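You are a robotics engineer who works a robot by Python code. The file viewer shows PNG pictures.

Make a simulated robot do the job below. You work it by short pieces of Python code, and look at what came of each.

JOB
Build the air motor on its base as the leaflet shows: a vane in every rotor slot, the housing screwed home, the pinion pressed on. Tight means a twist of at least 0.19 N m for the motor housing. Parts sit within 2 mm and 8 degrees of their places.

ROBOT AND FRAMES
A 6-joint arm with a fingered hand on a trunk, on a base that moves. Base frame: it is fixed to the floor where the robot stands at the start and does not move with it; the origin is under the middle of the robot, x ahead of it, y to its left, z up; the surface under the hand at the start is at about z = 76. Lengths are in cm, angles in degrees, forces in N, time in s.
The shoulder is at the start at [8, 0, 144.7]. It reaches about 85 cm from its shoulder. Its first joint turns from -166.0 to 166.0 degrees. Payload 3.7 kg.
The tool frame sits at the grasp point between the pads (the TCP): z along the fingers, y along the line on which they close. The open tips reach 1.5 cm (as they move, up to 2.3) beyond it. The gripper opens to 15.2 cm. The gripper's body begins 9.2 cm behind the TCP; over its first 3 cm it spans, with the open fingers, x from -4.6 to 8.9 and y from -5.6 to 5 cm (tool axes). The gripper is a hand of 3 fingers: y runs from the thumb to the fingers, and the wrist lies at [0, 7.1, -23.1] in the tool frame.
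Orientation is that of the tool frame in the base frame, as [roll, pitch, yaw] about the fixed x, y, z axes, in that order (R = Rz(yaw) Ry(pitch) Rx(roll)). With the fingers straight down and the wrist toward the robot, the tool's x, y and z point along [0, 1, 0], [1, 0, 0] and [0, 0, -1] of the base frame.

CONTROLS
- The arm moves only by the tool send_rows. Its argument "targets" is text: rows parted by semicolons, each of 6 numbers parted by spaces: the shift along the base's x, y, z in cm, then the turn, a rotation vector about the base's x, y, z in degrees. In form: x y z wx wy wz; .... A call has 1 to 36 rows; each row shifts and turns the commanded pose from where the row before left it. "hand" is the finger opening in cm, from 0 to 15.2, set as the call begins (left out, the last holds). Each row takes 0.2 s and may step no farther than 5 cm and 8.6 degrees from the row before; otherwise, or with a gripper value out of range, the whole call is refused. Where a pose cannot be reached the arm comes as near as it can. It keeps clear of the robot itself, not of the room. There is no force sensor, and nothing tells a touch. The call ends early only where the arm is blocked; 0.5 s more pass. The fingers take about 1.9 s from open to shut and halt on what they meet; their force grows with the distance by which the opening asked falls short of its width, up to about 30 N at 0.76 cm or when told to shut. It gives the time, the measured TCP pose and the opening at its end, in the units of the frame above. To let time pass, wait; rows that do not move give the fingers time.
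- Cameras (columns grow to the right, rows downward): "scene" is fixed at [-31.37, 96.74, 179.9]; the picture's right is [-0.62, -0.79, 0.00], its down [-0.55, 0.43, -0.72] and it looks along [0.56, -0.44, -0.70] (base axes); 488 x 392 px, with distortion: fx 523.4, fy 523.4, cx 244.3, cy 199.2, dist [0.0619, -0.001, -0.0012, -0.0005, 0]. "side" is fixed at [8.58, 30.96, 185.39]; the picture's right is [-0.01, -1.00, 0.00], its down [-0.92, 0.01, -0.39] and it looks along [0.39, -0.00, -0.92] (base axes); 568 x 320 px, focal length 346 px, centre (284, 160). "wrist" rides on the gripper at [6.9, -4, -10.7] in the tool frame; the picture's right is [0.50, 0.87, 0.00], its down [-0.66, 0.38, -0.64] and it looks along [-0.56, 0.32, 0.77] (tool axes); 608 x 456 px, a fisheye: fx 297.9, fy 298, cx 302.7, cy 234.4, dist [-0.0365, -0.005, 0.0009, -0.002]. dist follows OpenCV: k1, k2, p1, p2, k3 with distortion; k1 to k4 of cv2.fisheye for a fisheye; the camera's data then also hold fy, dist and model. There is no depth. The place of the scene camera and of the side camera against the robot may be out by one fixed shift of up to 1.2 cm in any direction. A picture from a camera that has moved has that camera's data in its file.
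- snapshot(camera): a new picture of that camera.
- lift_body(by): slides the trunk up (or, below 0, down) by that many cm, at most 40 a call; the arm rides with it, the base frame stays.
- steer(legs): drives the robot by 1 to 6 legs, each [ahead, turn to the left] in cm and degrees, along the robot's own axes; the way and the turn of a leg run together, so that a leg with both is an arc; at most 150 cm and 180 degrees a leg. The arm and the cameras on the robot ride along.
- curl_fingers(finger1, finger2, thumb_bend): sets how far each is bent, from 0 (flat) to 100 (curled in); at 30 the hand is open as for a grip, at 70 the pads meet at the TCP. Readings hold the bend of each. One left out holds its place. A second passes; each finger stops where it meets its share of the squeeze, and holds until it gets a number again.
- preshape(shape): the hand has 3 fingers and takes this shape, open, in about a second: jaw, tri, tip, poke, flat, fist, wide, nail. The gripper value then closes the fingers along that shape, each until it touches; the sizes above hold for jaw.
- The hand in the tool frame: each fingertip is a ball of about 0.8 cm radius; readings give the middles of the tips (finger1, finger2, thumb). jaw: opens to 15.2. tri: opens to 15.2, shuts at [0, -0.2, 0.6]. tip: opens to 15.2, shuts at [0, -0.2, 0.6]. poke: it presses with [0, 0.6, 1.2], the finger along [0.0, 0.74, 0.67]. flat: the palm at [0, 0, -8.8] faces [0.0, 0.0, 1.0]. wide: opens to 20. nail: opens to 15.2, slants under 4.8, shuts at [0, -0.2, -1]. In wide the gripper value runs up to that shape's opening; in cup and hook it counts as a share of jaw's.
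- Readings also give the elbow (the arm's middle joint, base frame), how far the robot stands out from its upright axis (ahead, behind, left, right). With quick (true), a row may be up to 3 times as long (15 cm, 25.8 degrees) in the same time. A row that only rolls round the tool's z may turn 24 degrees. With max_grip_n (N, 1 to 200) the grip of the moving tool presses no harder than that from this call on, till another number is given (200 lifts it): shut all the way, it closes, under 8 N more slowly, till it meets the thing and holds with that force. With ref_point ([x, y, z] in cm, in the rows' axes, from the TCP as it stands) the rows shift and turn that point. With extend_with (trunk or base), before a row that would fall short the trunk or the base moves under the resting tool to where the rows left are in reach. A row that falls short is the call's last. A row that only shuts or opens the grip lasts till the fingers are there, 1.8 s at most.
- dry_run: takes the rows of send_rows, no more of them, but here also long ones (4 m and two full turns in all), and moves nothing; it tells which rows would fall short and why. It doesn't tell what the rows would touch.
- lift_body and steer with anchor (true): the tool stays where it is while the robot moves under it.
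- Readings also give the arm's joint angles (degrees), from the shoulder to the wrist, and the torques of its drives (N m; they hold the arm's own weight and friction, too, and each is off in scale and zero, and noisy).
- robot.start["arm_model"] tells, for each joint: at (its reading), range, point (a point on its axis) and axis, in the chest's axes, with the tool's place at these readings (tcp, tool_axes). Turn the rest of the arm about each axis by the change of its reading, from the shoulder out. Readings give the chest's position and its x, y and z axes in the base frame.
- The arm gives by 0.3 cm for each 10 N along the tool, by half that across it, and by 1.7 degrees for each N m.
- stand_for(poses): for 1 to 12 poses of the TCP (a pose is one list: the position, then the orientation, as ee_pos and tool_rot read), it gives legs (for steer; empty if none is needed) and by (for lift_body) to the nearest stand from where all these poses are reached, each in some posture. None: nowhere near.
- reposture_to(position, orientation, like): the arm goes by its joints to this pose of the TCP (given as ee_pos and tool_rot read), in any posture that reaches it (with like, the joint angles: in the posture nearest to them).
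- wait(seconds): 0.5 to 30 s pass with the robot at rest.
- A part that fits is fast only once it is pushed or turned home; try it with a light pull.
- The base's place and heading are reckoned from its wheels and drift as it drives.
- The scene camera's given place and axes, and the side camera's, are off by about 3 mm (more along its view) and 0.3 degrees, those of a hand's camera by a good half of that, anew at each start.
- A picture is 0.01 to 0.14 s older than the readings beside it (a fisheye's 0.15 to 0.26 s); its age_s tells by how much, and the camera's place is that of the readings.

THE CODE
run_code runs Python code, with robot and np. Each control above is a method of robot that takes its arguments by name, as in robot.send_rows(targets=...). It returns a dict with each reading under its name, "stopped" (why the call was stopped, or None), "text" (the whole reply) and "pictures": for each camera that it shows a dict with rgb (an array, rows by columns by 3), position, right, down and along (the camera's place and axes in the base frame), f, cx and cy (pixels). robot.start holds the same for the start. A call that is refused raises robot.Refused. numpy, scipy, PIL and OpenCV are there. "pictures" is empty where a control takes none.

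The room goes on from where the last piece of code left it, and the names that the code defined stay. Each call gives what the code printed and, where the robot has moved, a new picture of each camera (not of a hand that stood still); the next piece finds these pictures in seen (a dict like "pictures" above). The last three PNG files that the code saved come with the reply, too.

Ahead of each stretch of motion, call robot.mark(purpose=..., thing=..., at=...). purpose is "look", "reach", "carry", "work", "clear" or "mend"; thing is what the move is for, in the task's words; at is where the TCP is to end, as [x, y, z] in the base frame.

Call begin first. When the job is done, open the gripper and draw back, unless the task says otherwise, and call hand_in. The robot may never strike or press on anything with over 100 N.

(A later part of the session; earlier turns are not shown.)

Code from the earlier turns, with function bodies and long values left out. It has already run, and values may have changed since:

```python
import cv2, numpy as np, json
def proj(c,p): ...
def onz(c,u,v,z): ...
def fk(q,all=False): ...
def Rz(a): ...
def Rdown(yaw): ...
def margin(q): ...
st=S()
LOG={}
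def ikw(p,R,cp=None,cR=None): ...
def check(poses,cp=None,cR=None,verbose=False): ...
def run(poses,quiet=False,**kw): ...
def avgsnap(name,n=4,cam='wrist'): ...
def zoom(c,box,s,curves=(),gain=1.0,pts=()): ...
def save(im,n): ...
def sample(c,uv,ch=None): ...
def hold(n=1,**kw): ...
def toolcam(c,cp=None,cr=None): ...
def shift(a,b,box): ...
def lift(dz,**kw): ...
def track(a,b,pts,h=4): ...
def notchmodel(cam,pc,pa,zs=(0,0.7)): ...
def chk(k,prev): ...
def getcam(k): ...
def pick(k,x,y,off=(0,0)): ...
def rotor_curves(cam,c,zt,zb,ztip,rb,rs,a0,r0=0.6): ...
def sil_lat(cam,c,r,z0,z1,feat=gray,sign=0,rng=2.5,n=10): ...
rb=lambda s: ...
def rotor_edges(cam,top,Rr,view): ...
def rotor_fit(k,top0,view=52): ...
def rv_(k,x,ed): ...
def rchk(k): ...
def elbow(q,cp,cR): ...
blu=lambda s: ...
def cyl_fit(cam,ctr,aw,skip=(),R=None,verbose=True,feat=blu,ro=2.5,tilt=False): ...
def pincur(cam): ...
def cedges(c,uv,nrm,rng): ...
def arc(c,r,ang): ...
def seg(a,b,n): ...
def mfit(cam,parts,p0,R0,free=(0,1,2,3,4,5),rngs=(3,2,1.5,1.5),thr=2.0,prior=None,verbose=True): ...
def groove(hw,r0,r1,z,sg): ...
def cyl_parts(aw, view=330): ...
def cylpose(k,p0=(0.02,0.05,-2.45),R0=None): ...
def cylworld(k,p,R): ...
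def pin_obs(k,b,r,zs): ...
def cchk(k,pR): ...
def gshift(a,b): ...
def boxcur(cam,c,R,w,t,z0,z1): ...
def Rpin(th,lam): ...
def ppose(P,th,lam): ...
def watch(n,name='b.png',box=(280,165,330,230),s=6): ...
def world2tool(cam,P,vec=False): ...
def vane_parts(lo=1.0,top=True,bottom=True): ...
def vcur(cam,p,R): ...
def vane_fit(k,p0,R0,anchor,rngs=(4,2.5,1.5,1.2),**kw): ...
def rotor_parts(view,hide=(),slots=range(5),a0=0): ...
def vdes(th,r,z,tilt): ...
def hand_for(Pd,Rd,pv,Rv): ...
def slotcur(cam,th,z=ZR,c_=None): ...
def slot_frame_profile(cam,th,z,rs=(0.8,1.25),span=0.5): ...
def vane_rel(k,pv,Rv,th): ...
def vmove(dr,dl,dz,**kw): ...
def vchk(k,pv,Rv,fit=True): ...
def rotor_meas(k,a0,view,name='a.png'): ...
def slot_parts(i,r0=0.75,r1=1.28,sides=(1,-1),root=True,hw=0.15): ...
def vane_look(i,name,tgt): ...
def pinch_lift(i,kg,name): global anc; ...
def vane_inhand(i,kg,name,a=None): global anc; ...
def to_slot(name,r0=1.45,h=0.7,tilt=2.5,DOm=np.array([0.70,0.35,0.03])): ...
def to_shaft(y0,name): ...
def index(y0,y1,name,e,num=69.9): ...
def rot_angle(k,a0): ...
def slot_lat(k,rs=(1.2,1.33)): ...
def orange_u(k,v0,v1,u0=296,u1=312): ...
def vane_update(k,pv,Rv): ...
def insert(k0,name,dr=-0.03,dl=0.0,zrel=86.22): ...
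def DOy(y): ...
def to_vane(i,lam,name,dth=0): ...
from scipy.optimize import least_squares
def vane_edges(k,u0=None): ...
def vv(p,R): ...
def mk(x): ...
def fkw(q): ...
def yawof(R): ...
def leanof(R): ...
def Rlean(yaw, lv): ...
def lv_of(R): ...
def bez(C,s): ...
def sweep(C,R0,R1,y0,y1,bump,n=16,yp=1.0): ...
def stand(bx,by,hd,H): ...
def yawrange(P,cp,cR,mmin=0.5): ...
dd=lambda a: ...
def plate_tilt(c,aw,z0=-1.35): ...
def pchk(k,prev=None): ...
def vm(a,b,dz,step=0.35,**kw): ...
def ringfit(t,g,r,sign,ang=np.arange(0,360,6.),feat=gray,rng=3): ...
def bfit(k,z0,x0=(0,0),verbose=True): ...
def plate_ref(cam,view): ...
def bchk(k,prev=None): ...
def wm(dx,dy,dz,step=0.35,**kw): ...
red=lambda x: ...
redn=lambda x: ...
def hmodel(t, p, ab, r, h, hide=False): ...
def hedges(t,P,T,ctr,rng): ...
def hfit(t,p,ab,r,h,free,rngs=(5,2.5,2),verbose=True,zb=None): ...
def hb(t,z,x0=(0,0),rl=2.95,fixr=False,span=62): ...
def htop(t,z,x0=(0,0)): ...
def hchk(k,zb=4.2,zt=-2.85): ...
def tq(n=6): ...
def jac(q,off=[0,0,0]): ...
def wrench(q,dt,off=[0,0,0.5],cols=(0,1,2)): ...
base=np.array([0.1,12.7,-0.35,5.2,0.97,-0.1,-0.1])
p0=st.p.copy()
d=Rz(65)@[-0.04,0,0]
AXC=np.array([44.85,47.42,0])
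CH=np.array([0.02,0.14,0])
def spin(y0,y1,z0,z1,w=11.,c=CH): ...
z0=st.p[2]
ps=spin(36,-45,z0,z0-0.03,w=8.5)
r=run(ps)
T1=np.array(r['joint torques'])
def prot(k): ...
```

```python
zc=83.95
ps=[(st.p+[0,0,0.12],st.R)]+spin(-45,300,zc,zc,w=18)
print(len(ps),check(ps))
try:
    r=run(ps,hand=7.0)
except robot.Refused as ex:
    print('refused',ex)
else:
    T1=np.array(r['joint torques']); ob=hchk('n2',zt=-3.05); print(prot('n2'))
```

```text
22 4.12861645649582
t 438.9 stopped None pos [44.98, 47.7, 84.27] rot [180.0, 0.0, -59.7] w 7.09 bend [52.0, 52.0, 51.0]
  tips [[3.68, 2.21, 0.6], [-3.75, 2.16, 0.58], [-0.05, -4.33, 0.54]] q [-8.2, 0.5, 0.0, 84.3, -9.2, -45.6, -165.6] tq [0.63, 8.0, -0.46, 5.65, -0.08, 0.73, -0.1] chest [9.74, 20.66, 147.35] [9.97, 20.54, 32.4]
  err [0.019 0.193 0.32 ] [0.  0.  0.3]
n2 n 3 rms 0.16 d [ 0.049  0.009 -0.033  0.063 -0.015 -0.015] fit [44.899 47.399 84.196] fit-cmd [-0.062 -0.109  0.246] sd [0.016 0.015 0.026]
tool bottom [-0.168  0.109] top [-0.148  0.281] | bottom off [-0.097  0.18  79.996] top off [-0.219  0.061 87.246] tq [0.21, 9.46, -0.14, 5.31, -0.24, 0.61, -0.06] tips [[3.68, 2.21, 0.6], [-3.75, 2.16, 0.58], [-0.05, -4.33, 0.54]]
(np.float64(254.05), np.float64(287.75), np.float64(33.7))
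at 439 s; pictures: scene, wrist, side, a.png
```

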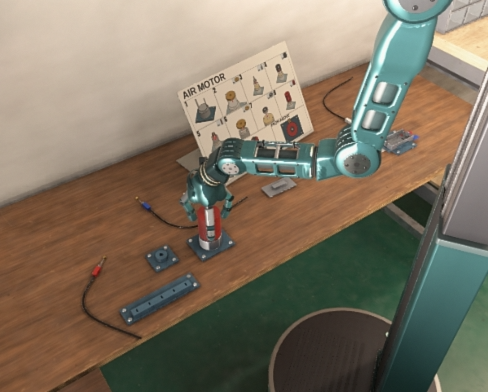

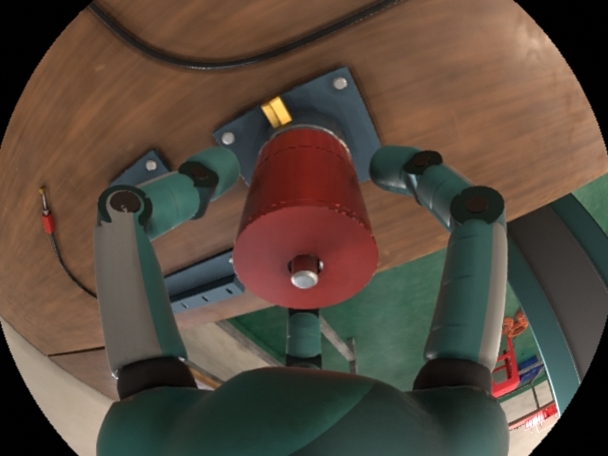

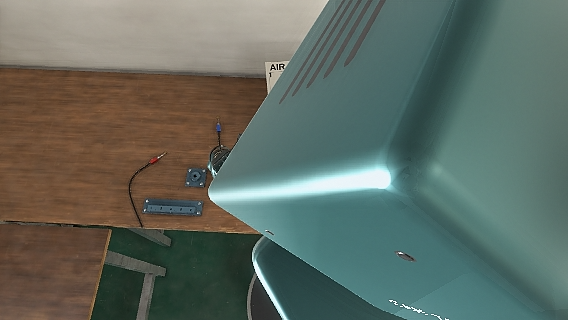

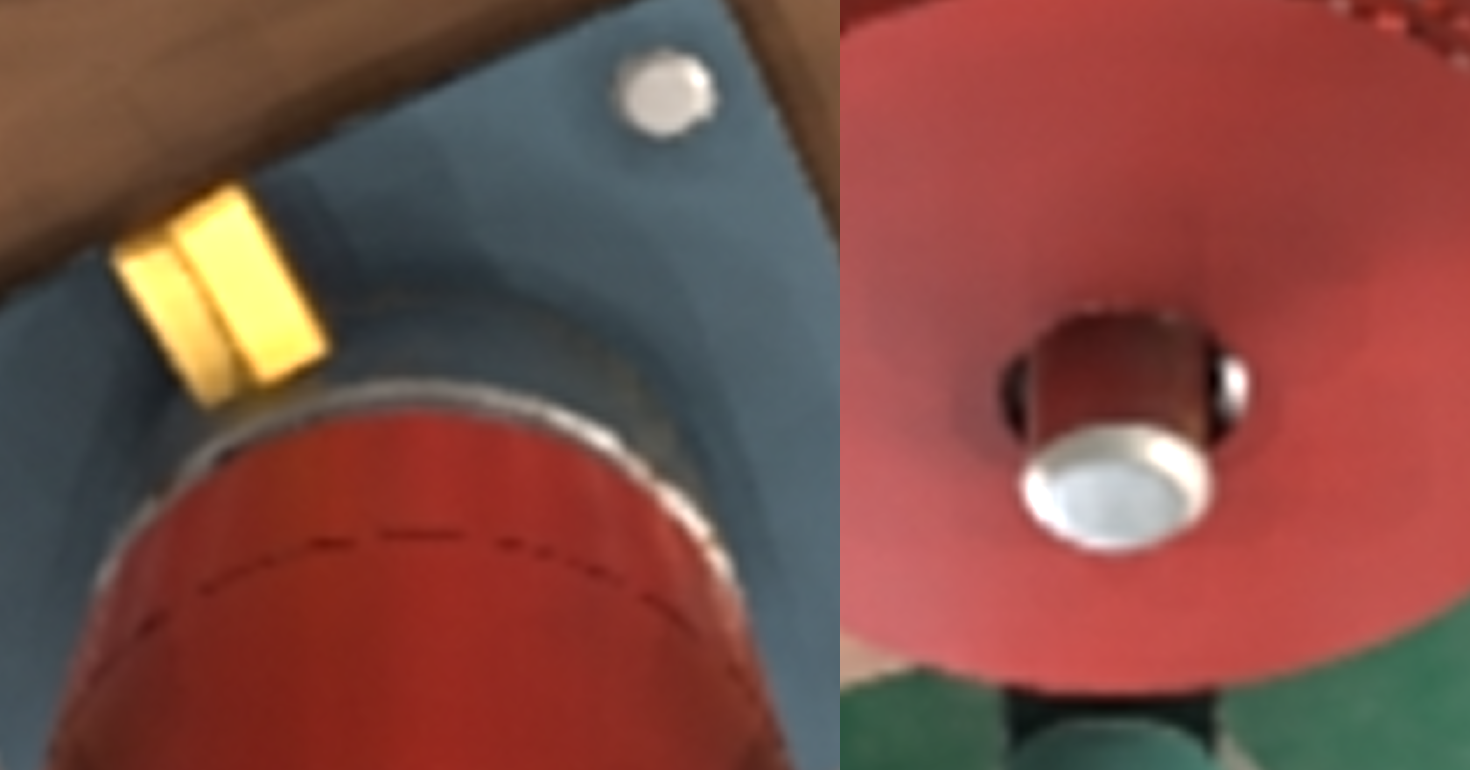

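```python
def rimtip(k):
    t=toolcam(LOG[k]); out=[]
    v=np.arange(275,300,0.05); 
    us=np.arange(296,317,1.0); best=[]
    for u in us:
        p=sample(t,np.c_[np.full_like(v,u),v]); d=np.gradient(p[:,1]+p[:,2]); i=d.argmin(); best.append((u,v[i],d[i]))
    b=np.array(best); b=b[b[:,2]<0.4*b[:,2].min()]; cf=np.polyfit(b[:,0],b[:,1],2); ut=-cf[1]/2/cf[0]; vt=np.polyval(cf,ut)
    zt_=toolz=None
    tip=np.ravel(onz(t,np.array([ut]),np.array([vt]),-3.9))
    g,rt,gh,rh=htop(t,-3.05,(-0.05,0.15))
    far=proj(t,g+rt*np.array([-0.866,0.5,0]))
    print(k,'tip far edge',round(ut,2),round(vt,2),'rim far',far.round(2),'rt',round(rt,3),'rim-tip',round(far[1]-vt,2))
for k in ('m12_','m13_','n1','n2'): rimtip(k)
r=hold(1,hand=0,max_grip_n=10)
c=avgsnap('n3',3); Tg=np.array(r['joint torques'])
ps=spin(300,128,83.87,83.78,w=14); print(check(ps))
r=run(ps); T1=np.array(r['joint torques'])
ob=hchk('n4',zt=-3.05); rimtip('n3'); rimtip('n4')
```

```text
m12_ tip far edge 305.67 285.13 rim far [305.6  307.43] rt 2.844 rim-tip 22.3
m13_ tip far edge 305.72 285.82 rim far [305.42 308.21] rt 2.864 rim-tip 22.38
n1 tip far edge 302.14 287.05 rim far [306.43 309.01] rt 2.829 rim-tip 21.96
n2 tip far edge 295.58 287.58 rim far [303.77 307.89] rt 2.893 rim-tip 20.31
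t 440.9 stopped None pos [44.96, 47.68, 84.23] rot [179.9, 0.0, -60.1] w 5.33 bend [57.0, 56.0, 56.0]
  tips [[2.95, 1.72, 0.55], [-3.01, 1.87, 0.57], [-0.02, -3.38, 0.61]] q [-8.1, 0.5, 0.0, 84.2, -9.3, -45.6, -165.4] tq [0.18, 9.84, -0.32, 5.37, -0.03, 0.7, -0.12] chest [9.71, 20.64, 147.35] [9.97, 20.54, 32.4]
  err [-0.001  0.173  0.28 ] [-0.05   0.087 -0.1  ]
5.932740653141707
t 444.2 stopped None pos [44.82, 47.67, 84.15] rot [180.0, 0.1, 128.3] w 5.43 bend [56.0, 56.0, 56.0]
  tips [[2.95, 1.72, 0.55], [-2.93, 1.64, 0.51], [0.0, -3.26, 0.5]] q [-6.3, 29.5, 0.0, 40.9, 0.1, -110.2, 0.2] tq [1.96, 13.25, -0.25, 3.03, -0.88, -1.39, 0.17] chest [9.72, 20.68, 147.33] [9.97, 20.54, 32.4]
  err [0.068 0.352 0.37 ] [-0.079 -0.062  0.3  ]
n4 n 7 rms 0.14 d [ 0.081 -0.114  0.127  0.039  0.003  0.081] fit [44.756 47.258 84.208] fit-cmd [ 0.004 -0.06   0.428] sd [0.012 0.012 0.015]
tool bottom [-0.103  0.194] top [-0.042  0.148] | bottom off [ 0.174 -0.019 80.009] top off [ 0.085 -0.003 87.259] tq [1.85, 13.47, -0.45, 3.01, -0.92, -1.4, 0.23] tips [[2.95, 1.72, 0.55], [-2.93, 1.64, 0.51], [0.0, -3.26, 0.5]]
n3 tip far edge 301.62 288.47 rim far [304.17 308.21] rt 2.892 rim-tip 19.74
n4 tip far edge 310.35 274.39 rim far [305.38 309.01] rt 2.868 rim-tip 34.62
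at 445 s; pictures: scene, wrist, side, a.png
```

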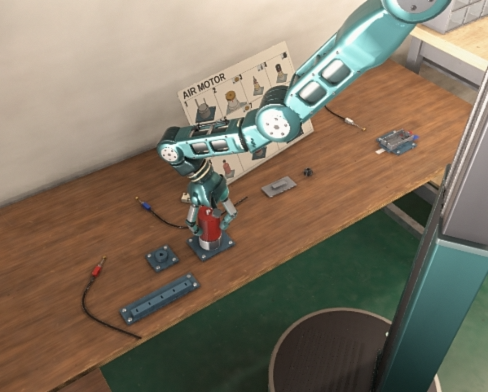

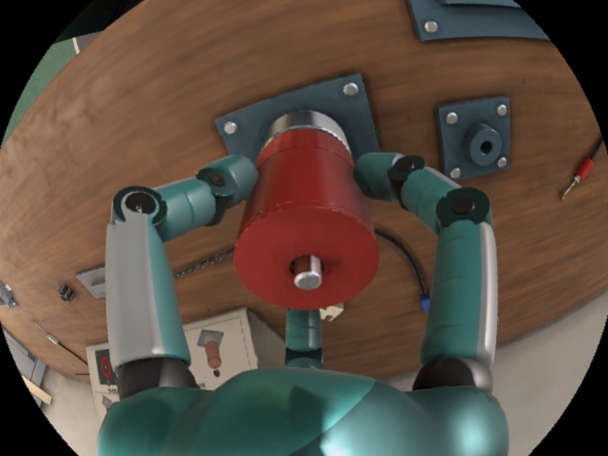

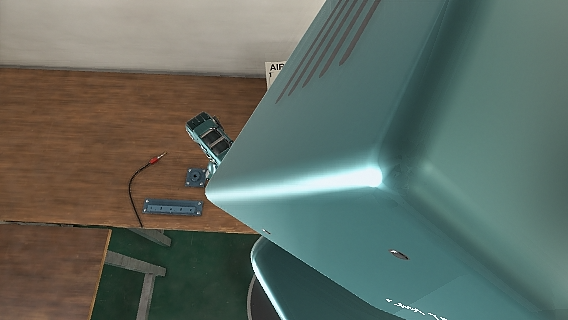

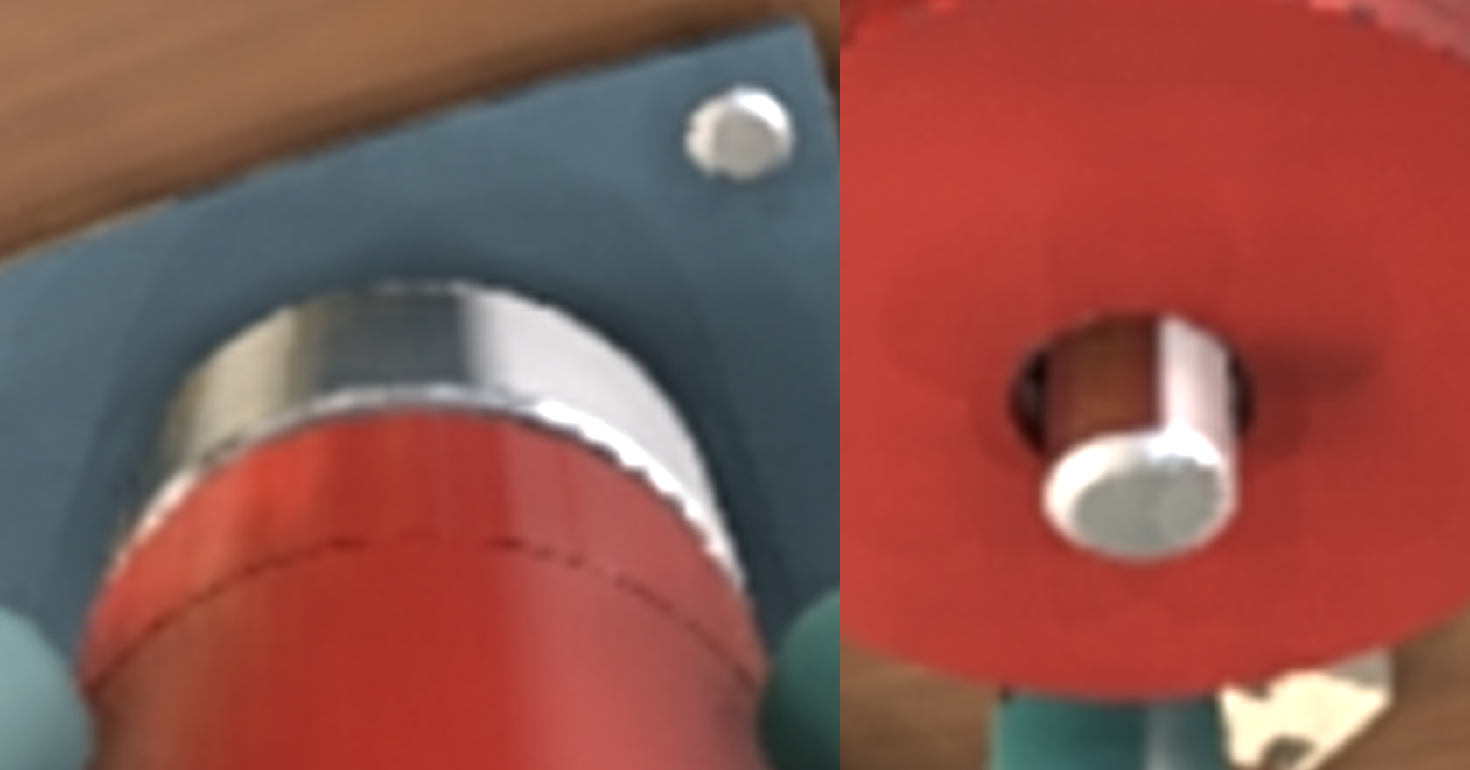

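```python
DAT=[([73.7,-9.8,0,105.5,17.4,-66.6,171.2],[0.09,5.37,5.35,0.44,0.51,-0.07]),
([72.7,-9.8,0,104.6,16.0,-66.3,172.1],[-0.27,4.16,5.58,0.25,0.47,-0.01]),
([72.6,-9.5,0,103.9,16.1,-65.9,172.1],[-0.03,5.03,5.36,0.45,0.48,-0.08]),
([72.4,-9.4,0,100.9,16.3,-63.1,171.5],[0.1,4.96,5.39,0.37,0.4,-0.08]),
([4.6,24.1,0,45.8,-4.2,-105.2,10.7],[-0.37,14.17,4.18,-0.26,-0.51,-0.11]),
([4.6,24.1,0,45.8,-4.2,-105.3,10.8],[0.12,14.73,4.12,-0.12,-0.57,-0.06]),
([4.6,27.2,0,36.0,-4.1,-98.5,11.3],[0.29,14.7,3.96,-0.07,-0.57,-0.07]),
([4.5,28.7,0,31.8,-4.0,-95.8,11.6],[0.03,14.89,3.82,-0.08,-0.7,-0.06]),
([4.6,24.2,0,45.6,-4.1,-105.1,10.8],[0.43,15.01,4.0,-0.24,-0.56,-0.1]),
([53.1,-15.9,0,110.6,-31.3,-81.0,-92.7],[0.38,2.73,5.25,-0.62,0.25,-0.02]),
([53.7,-15.7,0,108.7,-31.4,-79.2,-92.3],[0.32,1.85,5.52,-0.61,0.13,-0.1]),
([53.4,-15.8,0,108.8,-31.4,-79.3,-92.0],[-0.35,1.84,5.55,-0.73,0.19,-0.02]),
([53.4,-16.0,0,113.9,-31.1,-83.5,-94.5],[-0.46,1.66,5.28,-0.59,0.19,-0.06]),
([53.7,-16.0,0,113.8,-30.8,-83.3,-94.7],[0.1,2.94,5.18,-0.67,0.23,-0.07]),
([47.4,12.0,0,52.8,-9.2,-103.8,-13.2],[-0.41,10.46,3.62,-0.31,-0.63,-0.09]),
([47.3,9.1,0,63.1,-9.7,-111.1,-14.5],[-0.34,10.3,4.2,-0.13,-0.78,-0.07]),
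([4.9,8.3,0,91.4,39.9,-93.1,101.3],[0.71,11.63,5.06,0.81,0.07,-0.16]),
([79.3,35.1,0,58.2,25.8,-62.0,137.2],[-0.27,21.19,5.38,0.62,0.55,-0.16]),
([79.3,35.0,0,58.7,25.8,-62.3,137.2],[-0.04,20.91,5.12,0.62,0.56,-0.19]),
([79.4,36.6,0,48.9,28.1,-55.1,132.8],[-0.44,20.77,5.29,0.57,0.56,-0.15]),
([79.5,35.9,0,52.8,27.1,-57.9,134.4],[0.17,20.41,5.44,0.38,0.37,-0.06]),
([1.1,9.6,0,122.5,26.7,-99.7,148.7],[0.54,10.58,5.24,0.46,0.62,-0.11]),
([1.5,9.2,0,121.7,26.8,-98.7,147.9],[-0.06,10.5,4.89,0.43,0.54,-0.16]),
([1.7,11.5,0,125.0,27.4,-103.6,150.3],[0.53,12.1,4.54,0.49,0.47,-0.06]),
([1.6,11.5,0,124.9,27.4,-103.6,150.3],[0.23,11.45,4.6,0.39,0.54,-0.1]),
([77.3,11.2,0,112.2,24.2,-90.6,147.3],[0.21,11.44,5.21,0.48,0.66,-0.14]),
([78.0,8.0,0,104.2,24.9,-80.7,142.1],[-0.04,10.65,5.55,0.51,0.61,-0.15]),
([-8.2,0.5,0,84.3,-9.2,-45.6,-165.6],[0.63,8.0,5.65,-0.08,0.73,-0.1]),
([-8.2,0.5,0,84.3,-9.2,-45.6,-165.6],[0.21,9.46,5.31,-0.24,0.61,-0.06])]
JI=(0,1,3,4,5,6)
def pts_of(q):
    p,R,pts=fk(q,True); return np.array([pts[3][2],pts[5][2],p[2],R[2,0]*10,R[2,1]*10,R[2,2]*10])
def greg(q):
    G=[]
    for i in JI:
        q2=np.array(q,float); q2[i]+=0.01; G.append((pts_of(q2)-pts_of(q))/100/np.radians(0.01))
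    return np.array(G)[:,[0,1,3,4,5]]
Gs=np.array([greg(q) for q,_ in DAT]); Ts=np.array([t_ for _,t_ in DAT]); SIG=np.array([0.35,0.5,0.22,0.09,0.08,0.04])
def gm(x,G): return (G@x[:5])*(1+x[5:11])+x[11:17]
s=least_squares(lambda x:np.r_[((gm(x,Gs)-Ts)/SIG).ravel(),x[5:11]/0.05],np.zeros(17)); GX=s.x; print(GX.round(2),(gm(GX,Gs)-Ts).std(0))
def wr6(q,T):
    J=jac(q,[0,0,0.5]); d=(np.array(T)[list(JI)]-gm(GX,greg(q)))/(1+GX[5:11])
    W=J/SIG[:,None]; Pm=np.diag(1/np.array([10,10,10,0.25,0.25,1.0]))
    C=np.linalg.inv(W.T@W+Pm@Pm); f=C@W.T@(d/SIG); return np.round(f,2),np.round(np.sqrt(np.diag(C)),2)
print('n4',wr6(st.r['joint angles'],(T1+st.r['joint torques'])/2))
print('n1',wr6([-4.8,0.5,0,84.0,7.3,-44.6,168.5],[-0.05,8.67,0,4.62,0.02,1.19,-0.075]))
print('m13',wr6([4.7,13.6,0,67.0,39.6,-88.0,77.3],[-0.3,13.26,0,4.79,1.0,0.8,-0.565]))
print('m10',wr6([4.6,13.0,0,69.5,39.5,-89.3,78.5],[0.17,12.52,0,5.16,0.98,-0.18,-0.09]))
print('grip',wr6([-8.1,0.5,0,84.2,-9.3,-45.6,-165.4],Tg))
```

```text
[42.85 15.63  0.04 -7.66 12.19 -0.    0.05 -0.09  0.08 -0.08  0.01  0.07  1.24  1.25 -0.   -0.02 -0.11] [0.33  0.599 0.181 0.077 0.072 0.037]
n4 (array([-0.16, -5.62, -0.31,  0.23,  0.05, -0.04]), array([0.82, 0.77, 0.94, 0.19, 0.21, 0.07]))
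n1 (array([ 3.18,  2.92, -7.27, -0.06, -0.09, -0.16]), array([0.96, 0.91, 1.04, 0.2 , 0.2 , 0.11]))
m13 (array([ 2.97,  3.81, -5.44,  0.03,  0.  , -0.01]), array([0.87, 0.83, 0.93, 0.18, 0.22, 0.08]))
m10 (array([-0.21, -0.21,  1.71,  0.06, -0.01, -0.03]), array([0.87, 0.83, 0.91, 0.18, 0.22, 0.08]))
grip (array([ 1.44,  1.07, -1.21, -0.1 ,  0.28,  0.07]), array([0.97, 0.9 , 1.03, 0.2 , 0.2 , 0.1 ]))
at 445 s; pictures: none, as the robot has not moved
```

```python
CY=[-45,36,128,215,300]; CC=np.array([[-0.06,-0.06],[-0.04,-0.04],[0,0.11],[0,0.05],[-0.03,-0.02]])
def spin(y0,y1,z0,z1,w=11.,c=CH):
    n=max(int(np.ceil(abs(y1-y0)/w))+1,3); s=np.cumsum([0.5]+[1]*(n-2)+[0.5]); s/=s[-1]; out=[]
    for k in s:
        y=y0+(y1-y0)*k; out.append((AXC+[np.interp(y,CY,CC[:,0]),np.interp(y,CY,CC[:,1]),z0+(z1-z0)*k]-Rdown(y)@c,Rdown(y)))
    return out
def twist(r1=None):
    T=np.array(st.r['joint torques']) if r1 is None else (np.array(r1['joint torques'])+st.r['joint torques'])/2
    f,sd=wr6(st.r['joint angles'],T); print('wrench by the arm',f,'sd',sd); return f
ps=spin(128,-45,83.72,83.68,w=14); print(check(ps))
r=run(ps)
ob=hchk('n5',zt=-3.05); twist(r)
save(np.hstack([zoom(toolcam(LOG[k]),(265,112,350,320),4.5,(),1.3) for k in ('m13_','n1','n3','n5')]),'b.png')
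```

```text
3.6933019478486244
t 448.0 stopped None pos [44.92, 47.72, 84.17] rot [-180.0, 0.1, -44.6] w 5.46 bend [57.0, 56.0, 56.0]
  tips [[2.88, 1.67, 0.63], [-2.93, 1.64, 0.51], [0.0, -3.26, 0.5]] q [-4.5, 0.5, 0.0, 83.7, 7.8, -44.8, 168.0] tq [-0.48, 8.16, -0.25, 5.44, 0.09, 0.7, -0.11] chest [9.66, 20.72, 147.28] [9.97, 20.54, 32.4]
  err [0.045 0.247 0.49 ] [0.07  0.071 0.4  ]
n5 n 7 rms 0.24 d [ 0.027 -0.051 -0.088  0.061 -0.069 -0.189] fit [44.88  47.399 83.999] fit-cmd [ 0.005 -0.074  0.319] sd [0.012 0.014 0.023]
tool bottom [-0.204  0.157] top [-0.048  0.159] | bottom off [-0.181  0.115 79.799] top off [-0.074 -0.003 87.049] tq [0.01, 8.89, -0.35, 5.37, 0.23, 0.55, -0.09] tips [[2.88, 1.67, 0.63], [-2.93, 1.64, 0.51], [0.0, -3.26, 0.5]]
wrench by the arm [-0.18  0.54 -0.67 -0.07 -0.01  0.01] sd [0.96 0.91 1.04 0.2  0.2  0.1 ]
at 448 s; pictures: scene, wrist, side, a.png, b.png
```

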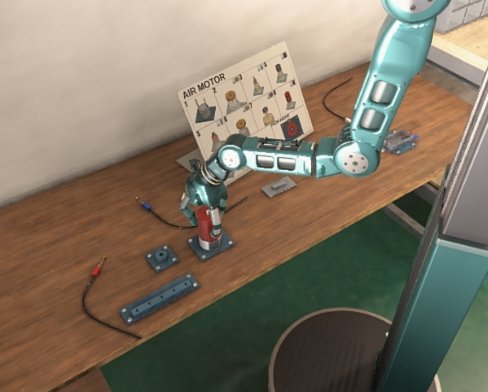

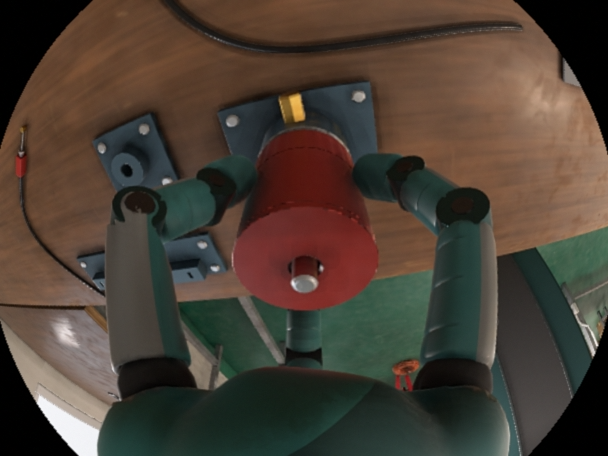

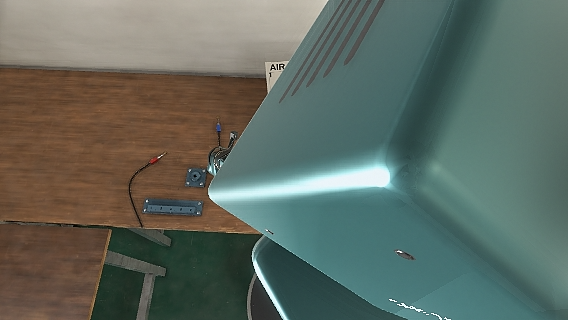

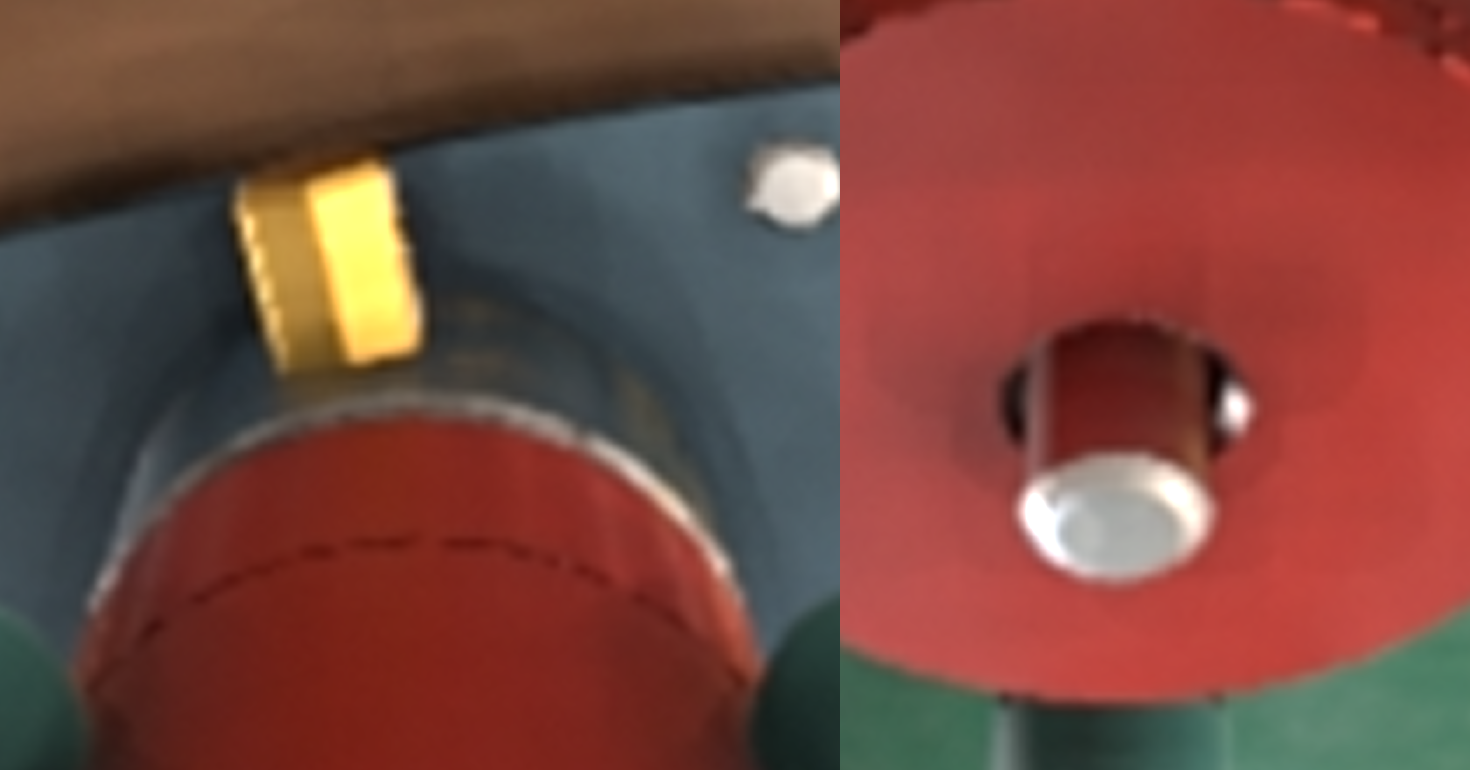

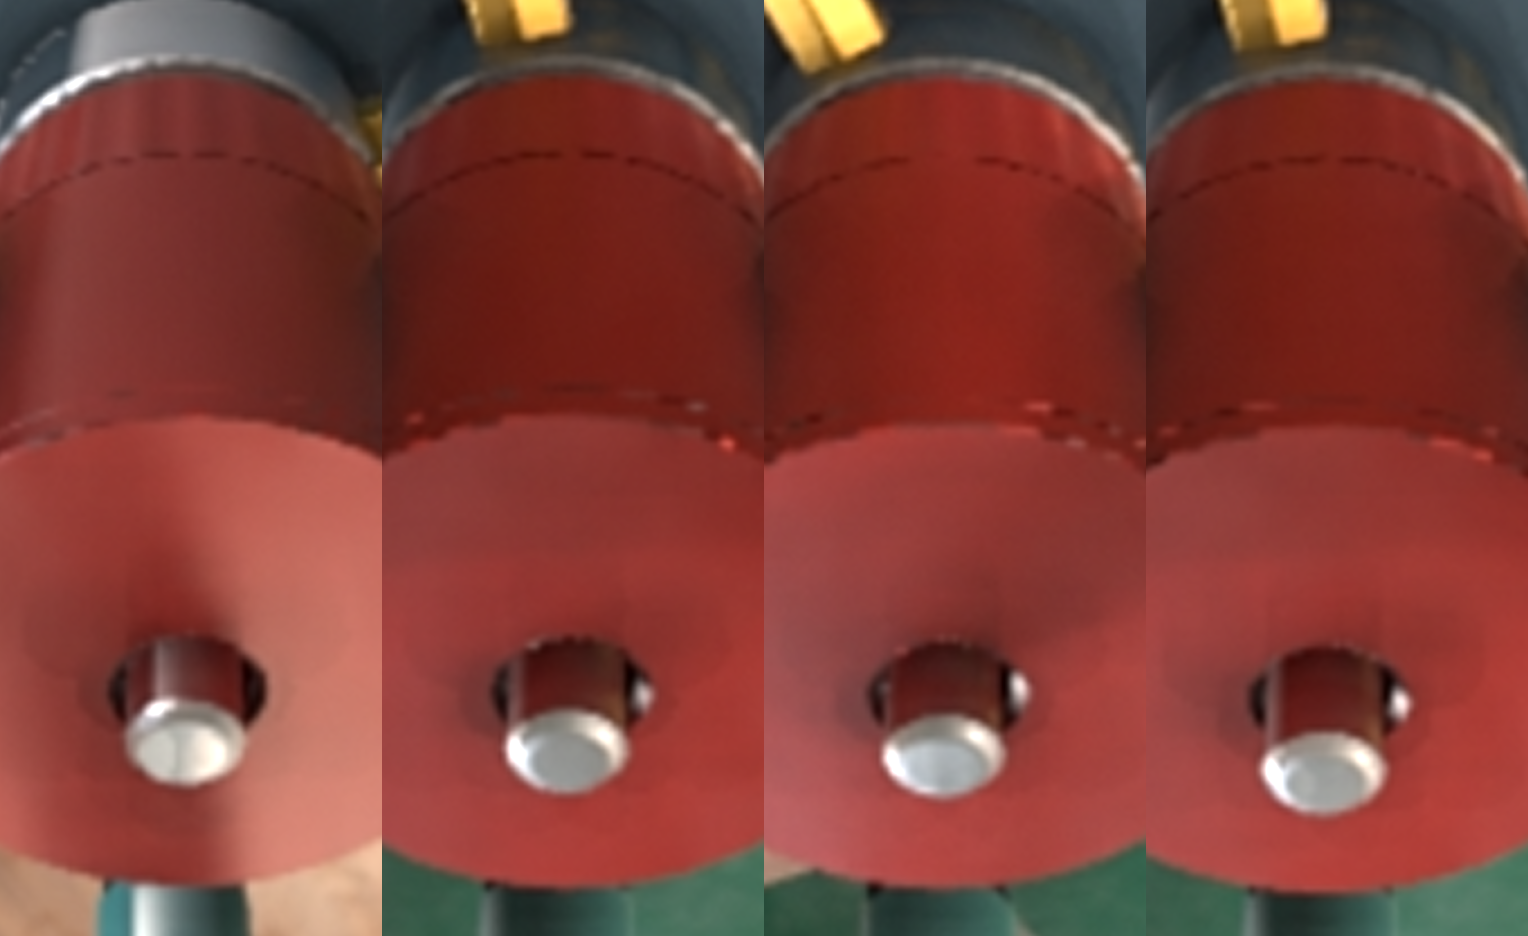

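```python
def back(y0,zc):
    ps=[(st.p+[0,0,0.03],st.R)]+spin(y0,300,st.p[2]+0.03,zc,w=20); assert check(ps)>1
    r=run(ps,hand=6.8,quiet=True); print('back',r['clock'],r['stopped'],r['ee_pos']); return r
r=back(-45,83.80)
r=hold(1,hand=0,max_grip_n=10,quiet=True); print(r['gripper_width'],r['fingertips'])
r=run(spin(300,128,83.78,83.64,w=16))
ob=hchk('n6',zt=-3.05); f=twist(r)
```

```text
back 453.8 None [44.92, 47.73, 84.37]
5.26 [[2.96, 1.69, 0.58], [-3.01, 1.83, 0.63], [0.01, -3.3, 0.6]]
t 457.8 stopped None pos [44.79, 47.56, 84.21] rot [-179.7, 0.0, 127.9] w 5.23 bend [56.0, 56.0, 57.0]
  tips [[2.96, 1.69, 0.58], [-2.97, 1.72, 0.57], [0.01, -3.3, 0.6]] q [-6.1, 30.4, 0.0, 39.1, 0.4, -109.9, 0.5] tq [0.95, 14.06, -0.41, 3.53, -0.06, -0.38, -0.01] chest [9.61, 20.71, 147.29] [9.97, 20.54, 32.4]
  err [0.038 0.132 0.57 ] [-0.184  0.237 -0.1  ]
n6 n 7 rms 0.06 d [ 0.074 -0.165  0.075 -0.054  0.023 -0.109] fit [44.706 47.222 84.259] fit-cmd [-0.046 -0.206  0.619] sd [0.012 0.013 0.015]
tool bottom [-0.089  0.218] top [-0.041  0.106] | bottom off [ 0.104 -0.049 80.058] top off [ 0.024 -0.053 87.309] tq [0.55, 14.08, -0.28, 3.42, -0.22, -0.44, 0.0] tips [[2.96, 1.69, 0.58], [-2.97, 1.72, 0.57], [0.01, -3.3, 0.6]]
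wrench by the arm [ 0.45 -1.19 -4.45  0.18 -0.02 -0.1 ] sd [0.82 0.77 0.94 0.19 0.21 0.08]
at 458 s; pictures: scene, wrist, side, a.png
```

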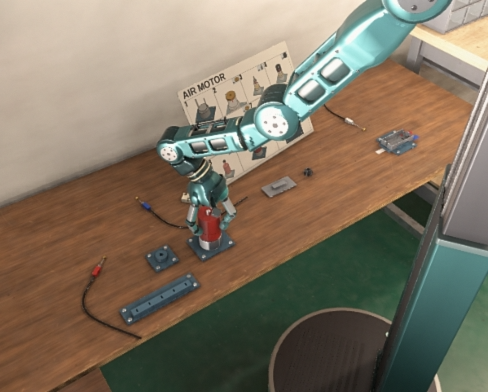

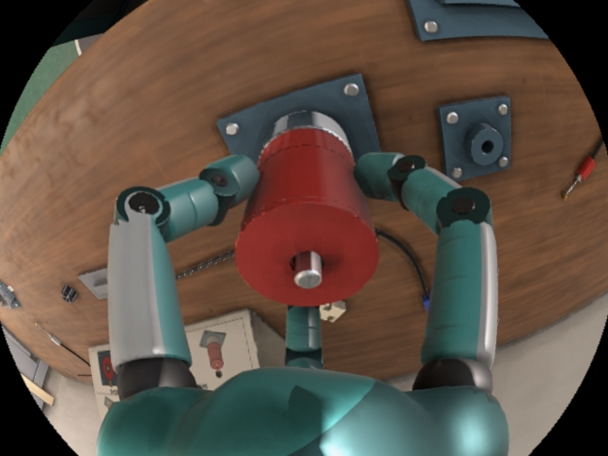

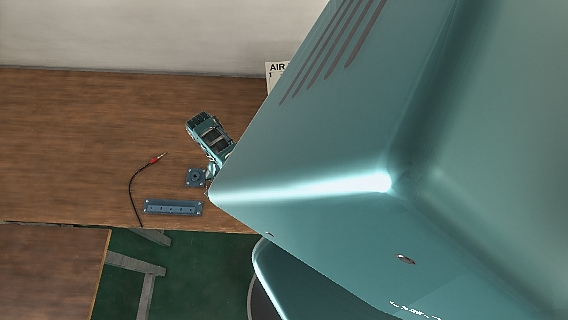

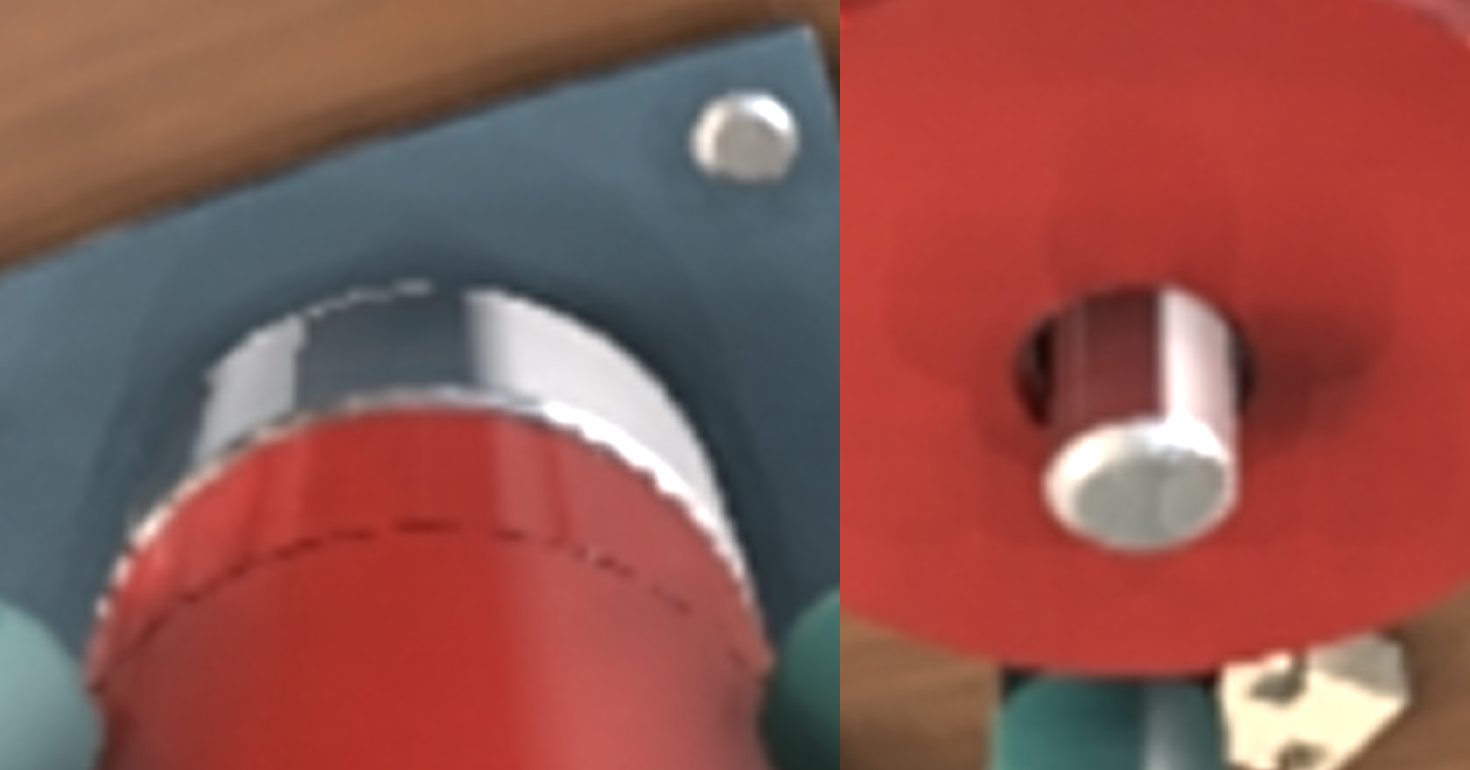

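```python
r=run(spin(128,-45,83.66,83.62,w=16))
ob=hchk('n7',zt=-3.05); f=twist(r)
save(np.hstack([zoom(toolcam(LOG[k]),(265,112,350,320),4.5,(),1.3) for k in ('n1','n5','n7')]),'b.png')
```

```text
t 461.2 stopped None pos [44.97, 47.76, 84.11] rot [-179.9, 0.0, -44.9] w 5.23 bend [56.0, 56.0, 57.0]
  tips [[2.96, 1.69, 0.58], [-2.97, 1.72, 0.57], [0.01, -3.3, 0.6]] q [-4.8, 0.5, 0.0, 83.9, 7.2, -44.8, 168.8] tq [-0.54, 4.86, -0.17, 4.62, -0.05, 0.01, -0.03] chest [9.67, 20.73, 147.28] [9.97, 20.54, 32.4]
  err [0.095 0.287 0.49 ] [ 0.071 -0.071  0.1  ]
n7 n 7 rms 0.27 d [ 0.059  0.01  -0.035  0.117  0.057 -0.07 ] fit [44.895 47.485 84.064] fit-cmd [0.02  0.012 0.444] sd [0.011 0.016 0.026]
tool bottom [-0.09   0.165] top [-0.086  0.237] | bottom off [-0.089  0.119 79.864] top off [-0.143  0.054 87.114] tq [0.1, 4.86, -0.36, 4.0, -0.07, -0.14, -0.14] tips [[2.96, 1.69, 0.58], [-3.02, 1.68, 0.57], [0.01, -3.3, 0.6]]
wrench by the arm [-3.35 -2.26 -1.65  0.   -0.27 -0.09] sd [0.96 0.91 1.04 0.2  0.2  0.1 ]
at 462 s; pictures: scene, wrist, side, a.png, b.png
```

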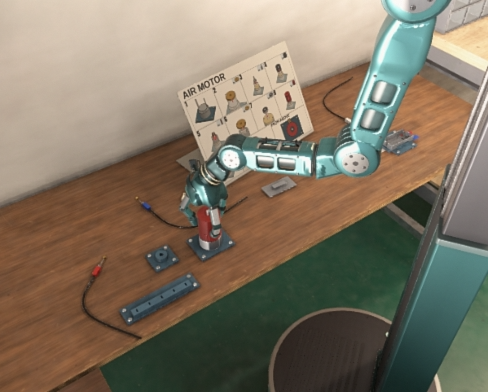

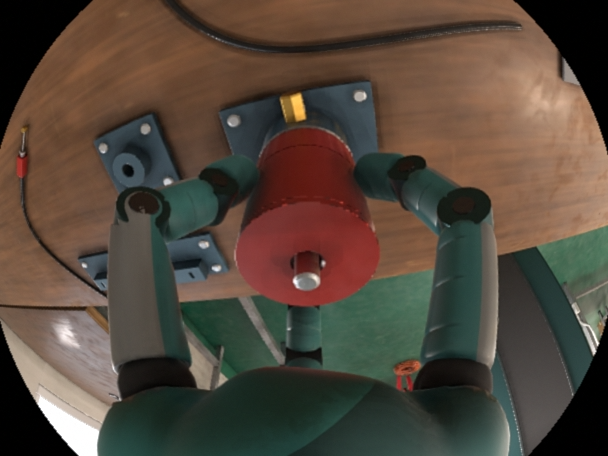

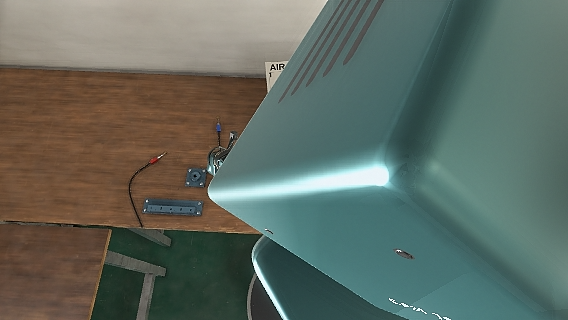

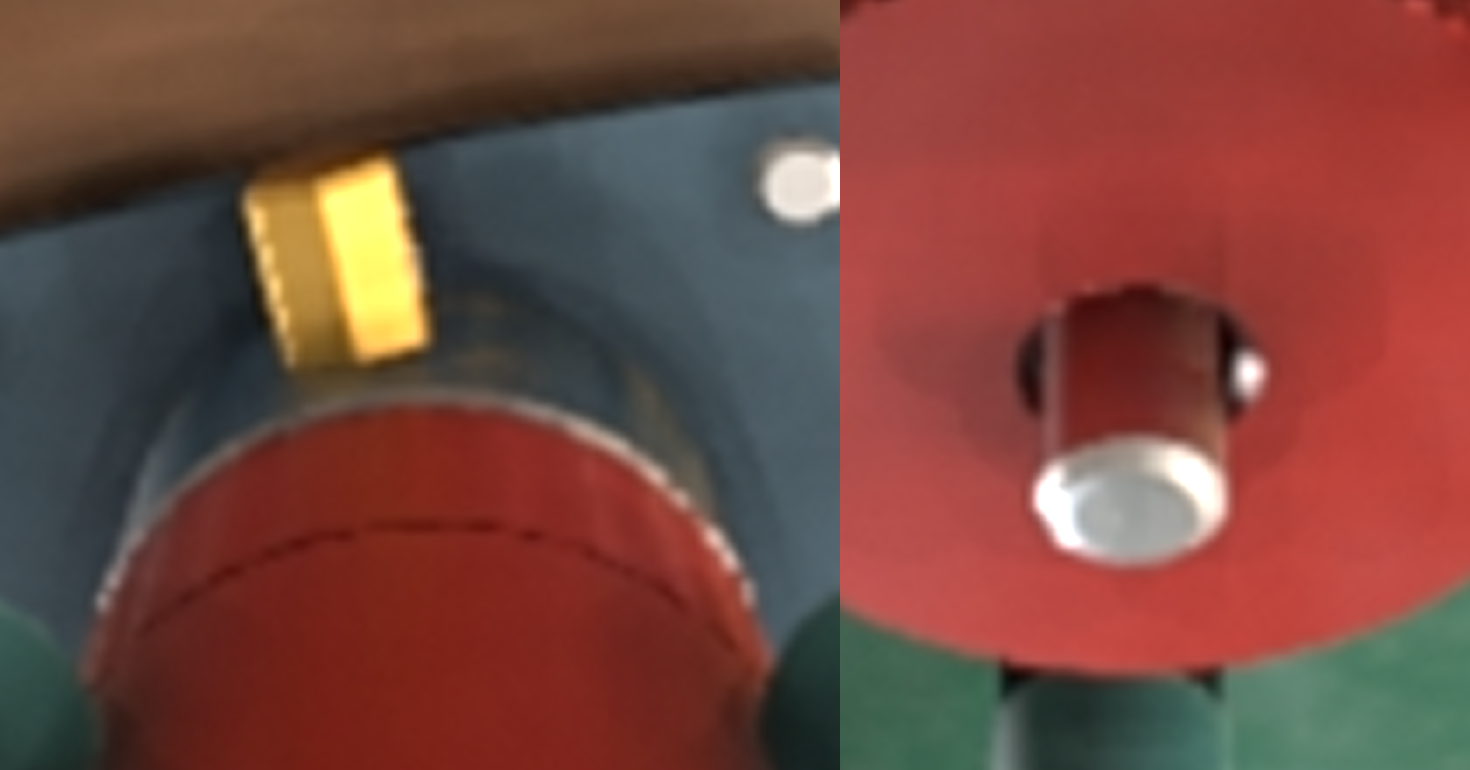

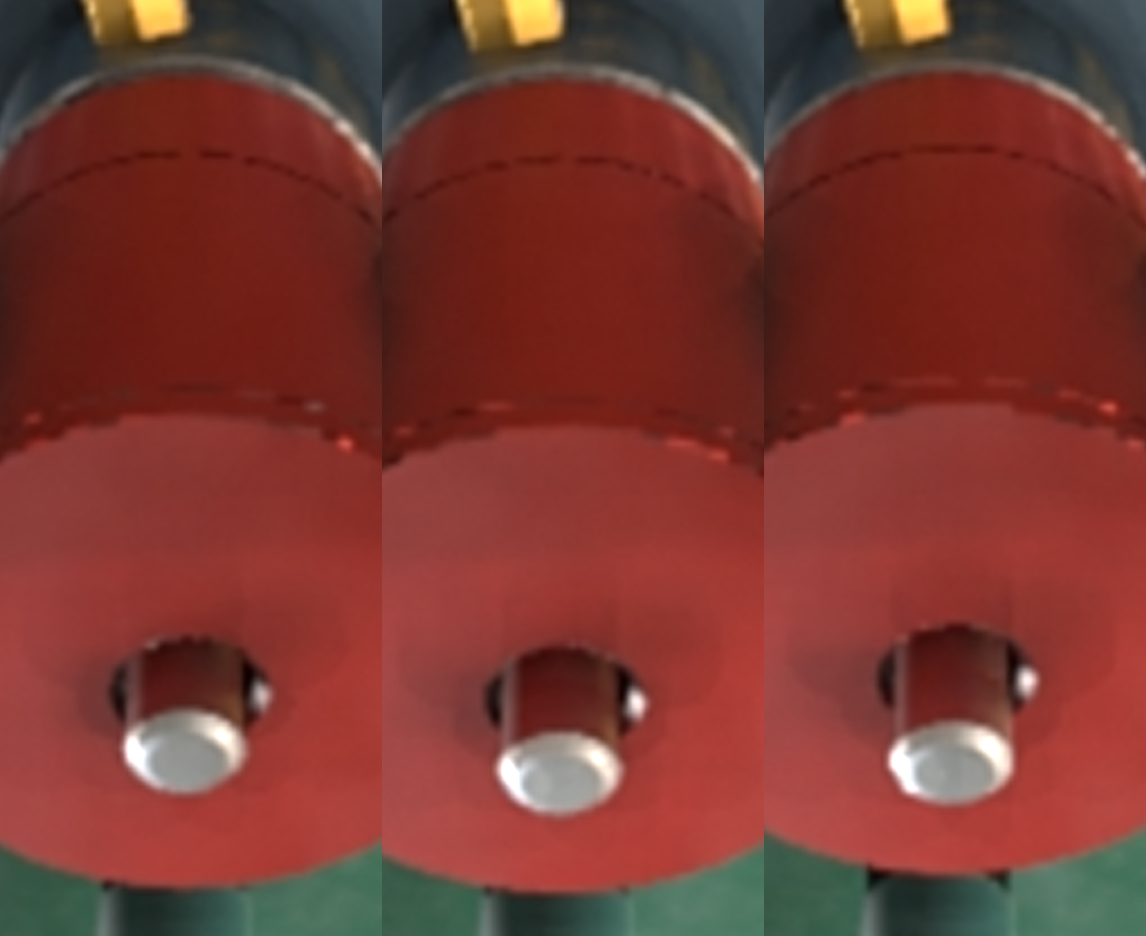

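```python
r=back(-45,83.62)
r=hold(1,hand=0,max_grip_n=10,quiet=True); print(r['gripper_width'],r['fingertips'])
c=avgsnap('n8',3)
r=run(spin(300,128,83.62,83.52,w=16))
ob=hchk('n9',zt=-3.05); f=twist(r)
save(np.hstack([zoom(toolcam(LOG[k]),(265,112,350,320),4.5,(),1.3) for k in ('n4','n6','n9')]),'b.png')
```

```text
back 467.7 None [44.91, 47.69, 84.05]
5.36 [[3.03, 1.63, 0.54], [-3.02, 1.7, 0.6], [-0.04, -3.37, 0.62]]
t 472.3 stopped None pos [44.72, 47.66, 84.06] rot [-179.8, 0.0, 127.9] w 5.33 bend [57.0, 56.0, 56.0]
  tips [[3.03, 1.63, 0.54], [-3.02, 1.7, 0.6], [0.08, -3.32, 0.56]] q [-6.2, 29.9, 0.0, 39.8, 0.4, -109.8, 0.7] tq [0.71, 15.02, -0.35, 3.04, -0.16, -1.39, 0.04] chest [9.62, 20.66, 147.36] [9.97, 20.54, 32.4]
  err [-0.032  0.232  0.54 ] [-0.123  0.158 -0.1  ]
n9 n 7 rms 0.07 d [ 0.073 -0.098  0.007  0.051 -0.009 -0.106] fit [44.736 47.294 84.067] fit-cmd [-0.016 -0.134  0.547] sd [0.012 0.012 0.015]
tool bottom [-0.162  0.129] top [0.007 0.138] | bottom off [ 0.129 -0.074 79.867] top off [ 0.035  0.065 87.117] tq [0.7, 14.8, -0.39, 3.49, -0.21, -1.48, 0.01] tips [[3.03, 1.63, 0.54], [-3.02, 1.7, 0.6], [0.08, -3.32, 0.56]]
wrench by the arm [-1.57 -2.82  1.5   0.09  0.02 -0.09] sd [0.82 0.77 0.95 0.19 0.21 0.08]
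at 473 s; pictures: scene, wrist, side, a.png, b.png
```

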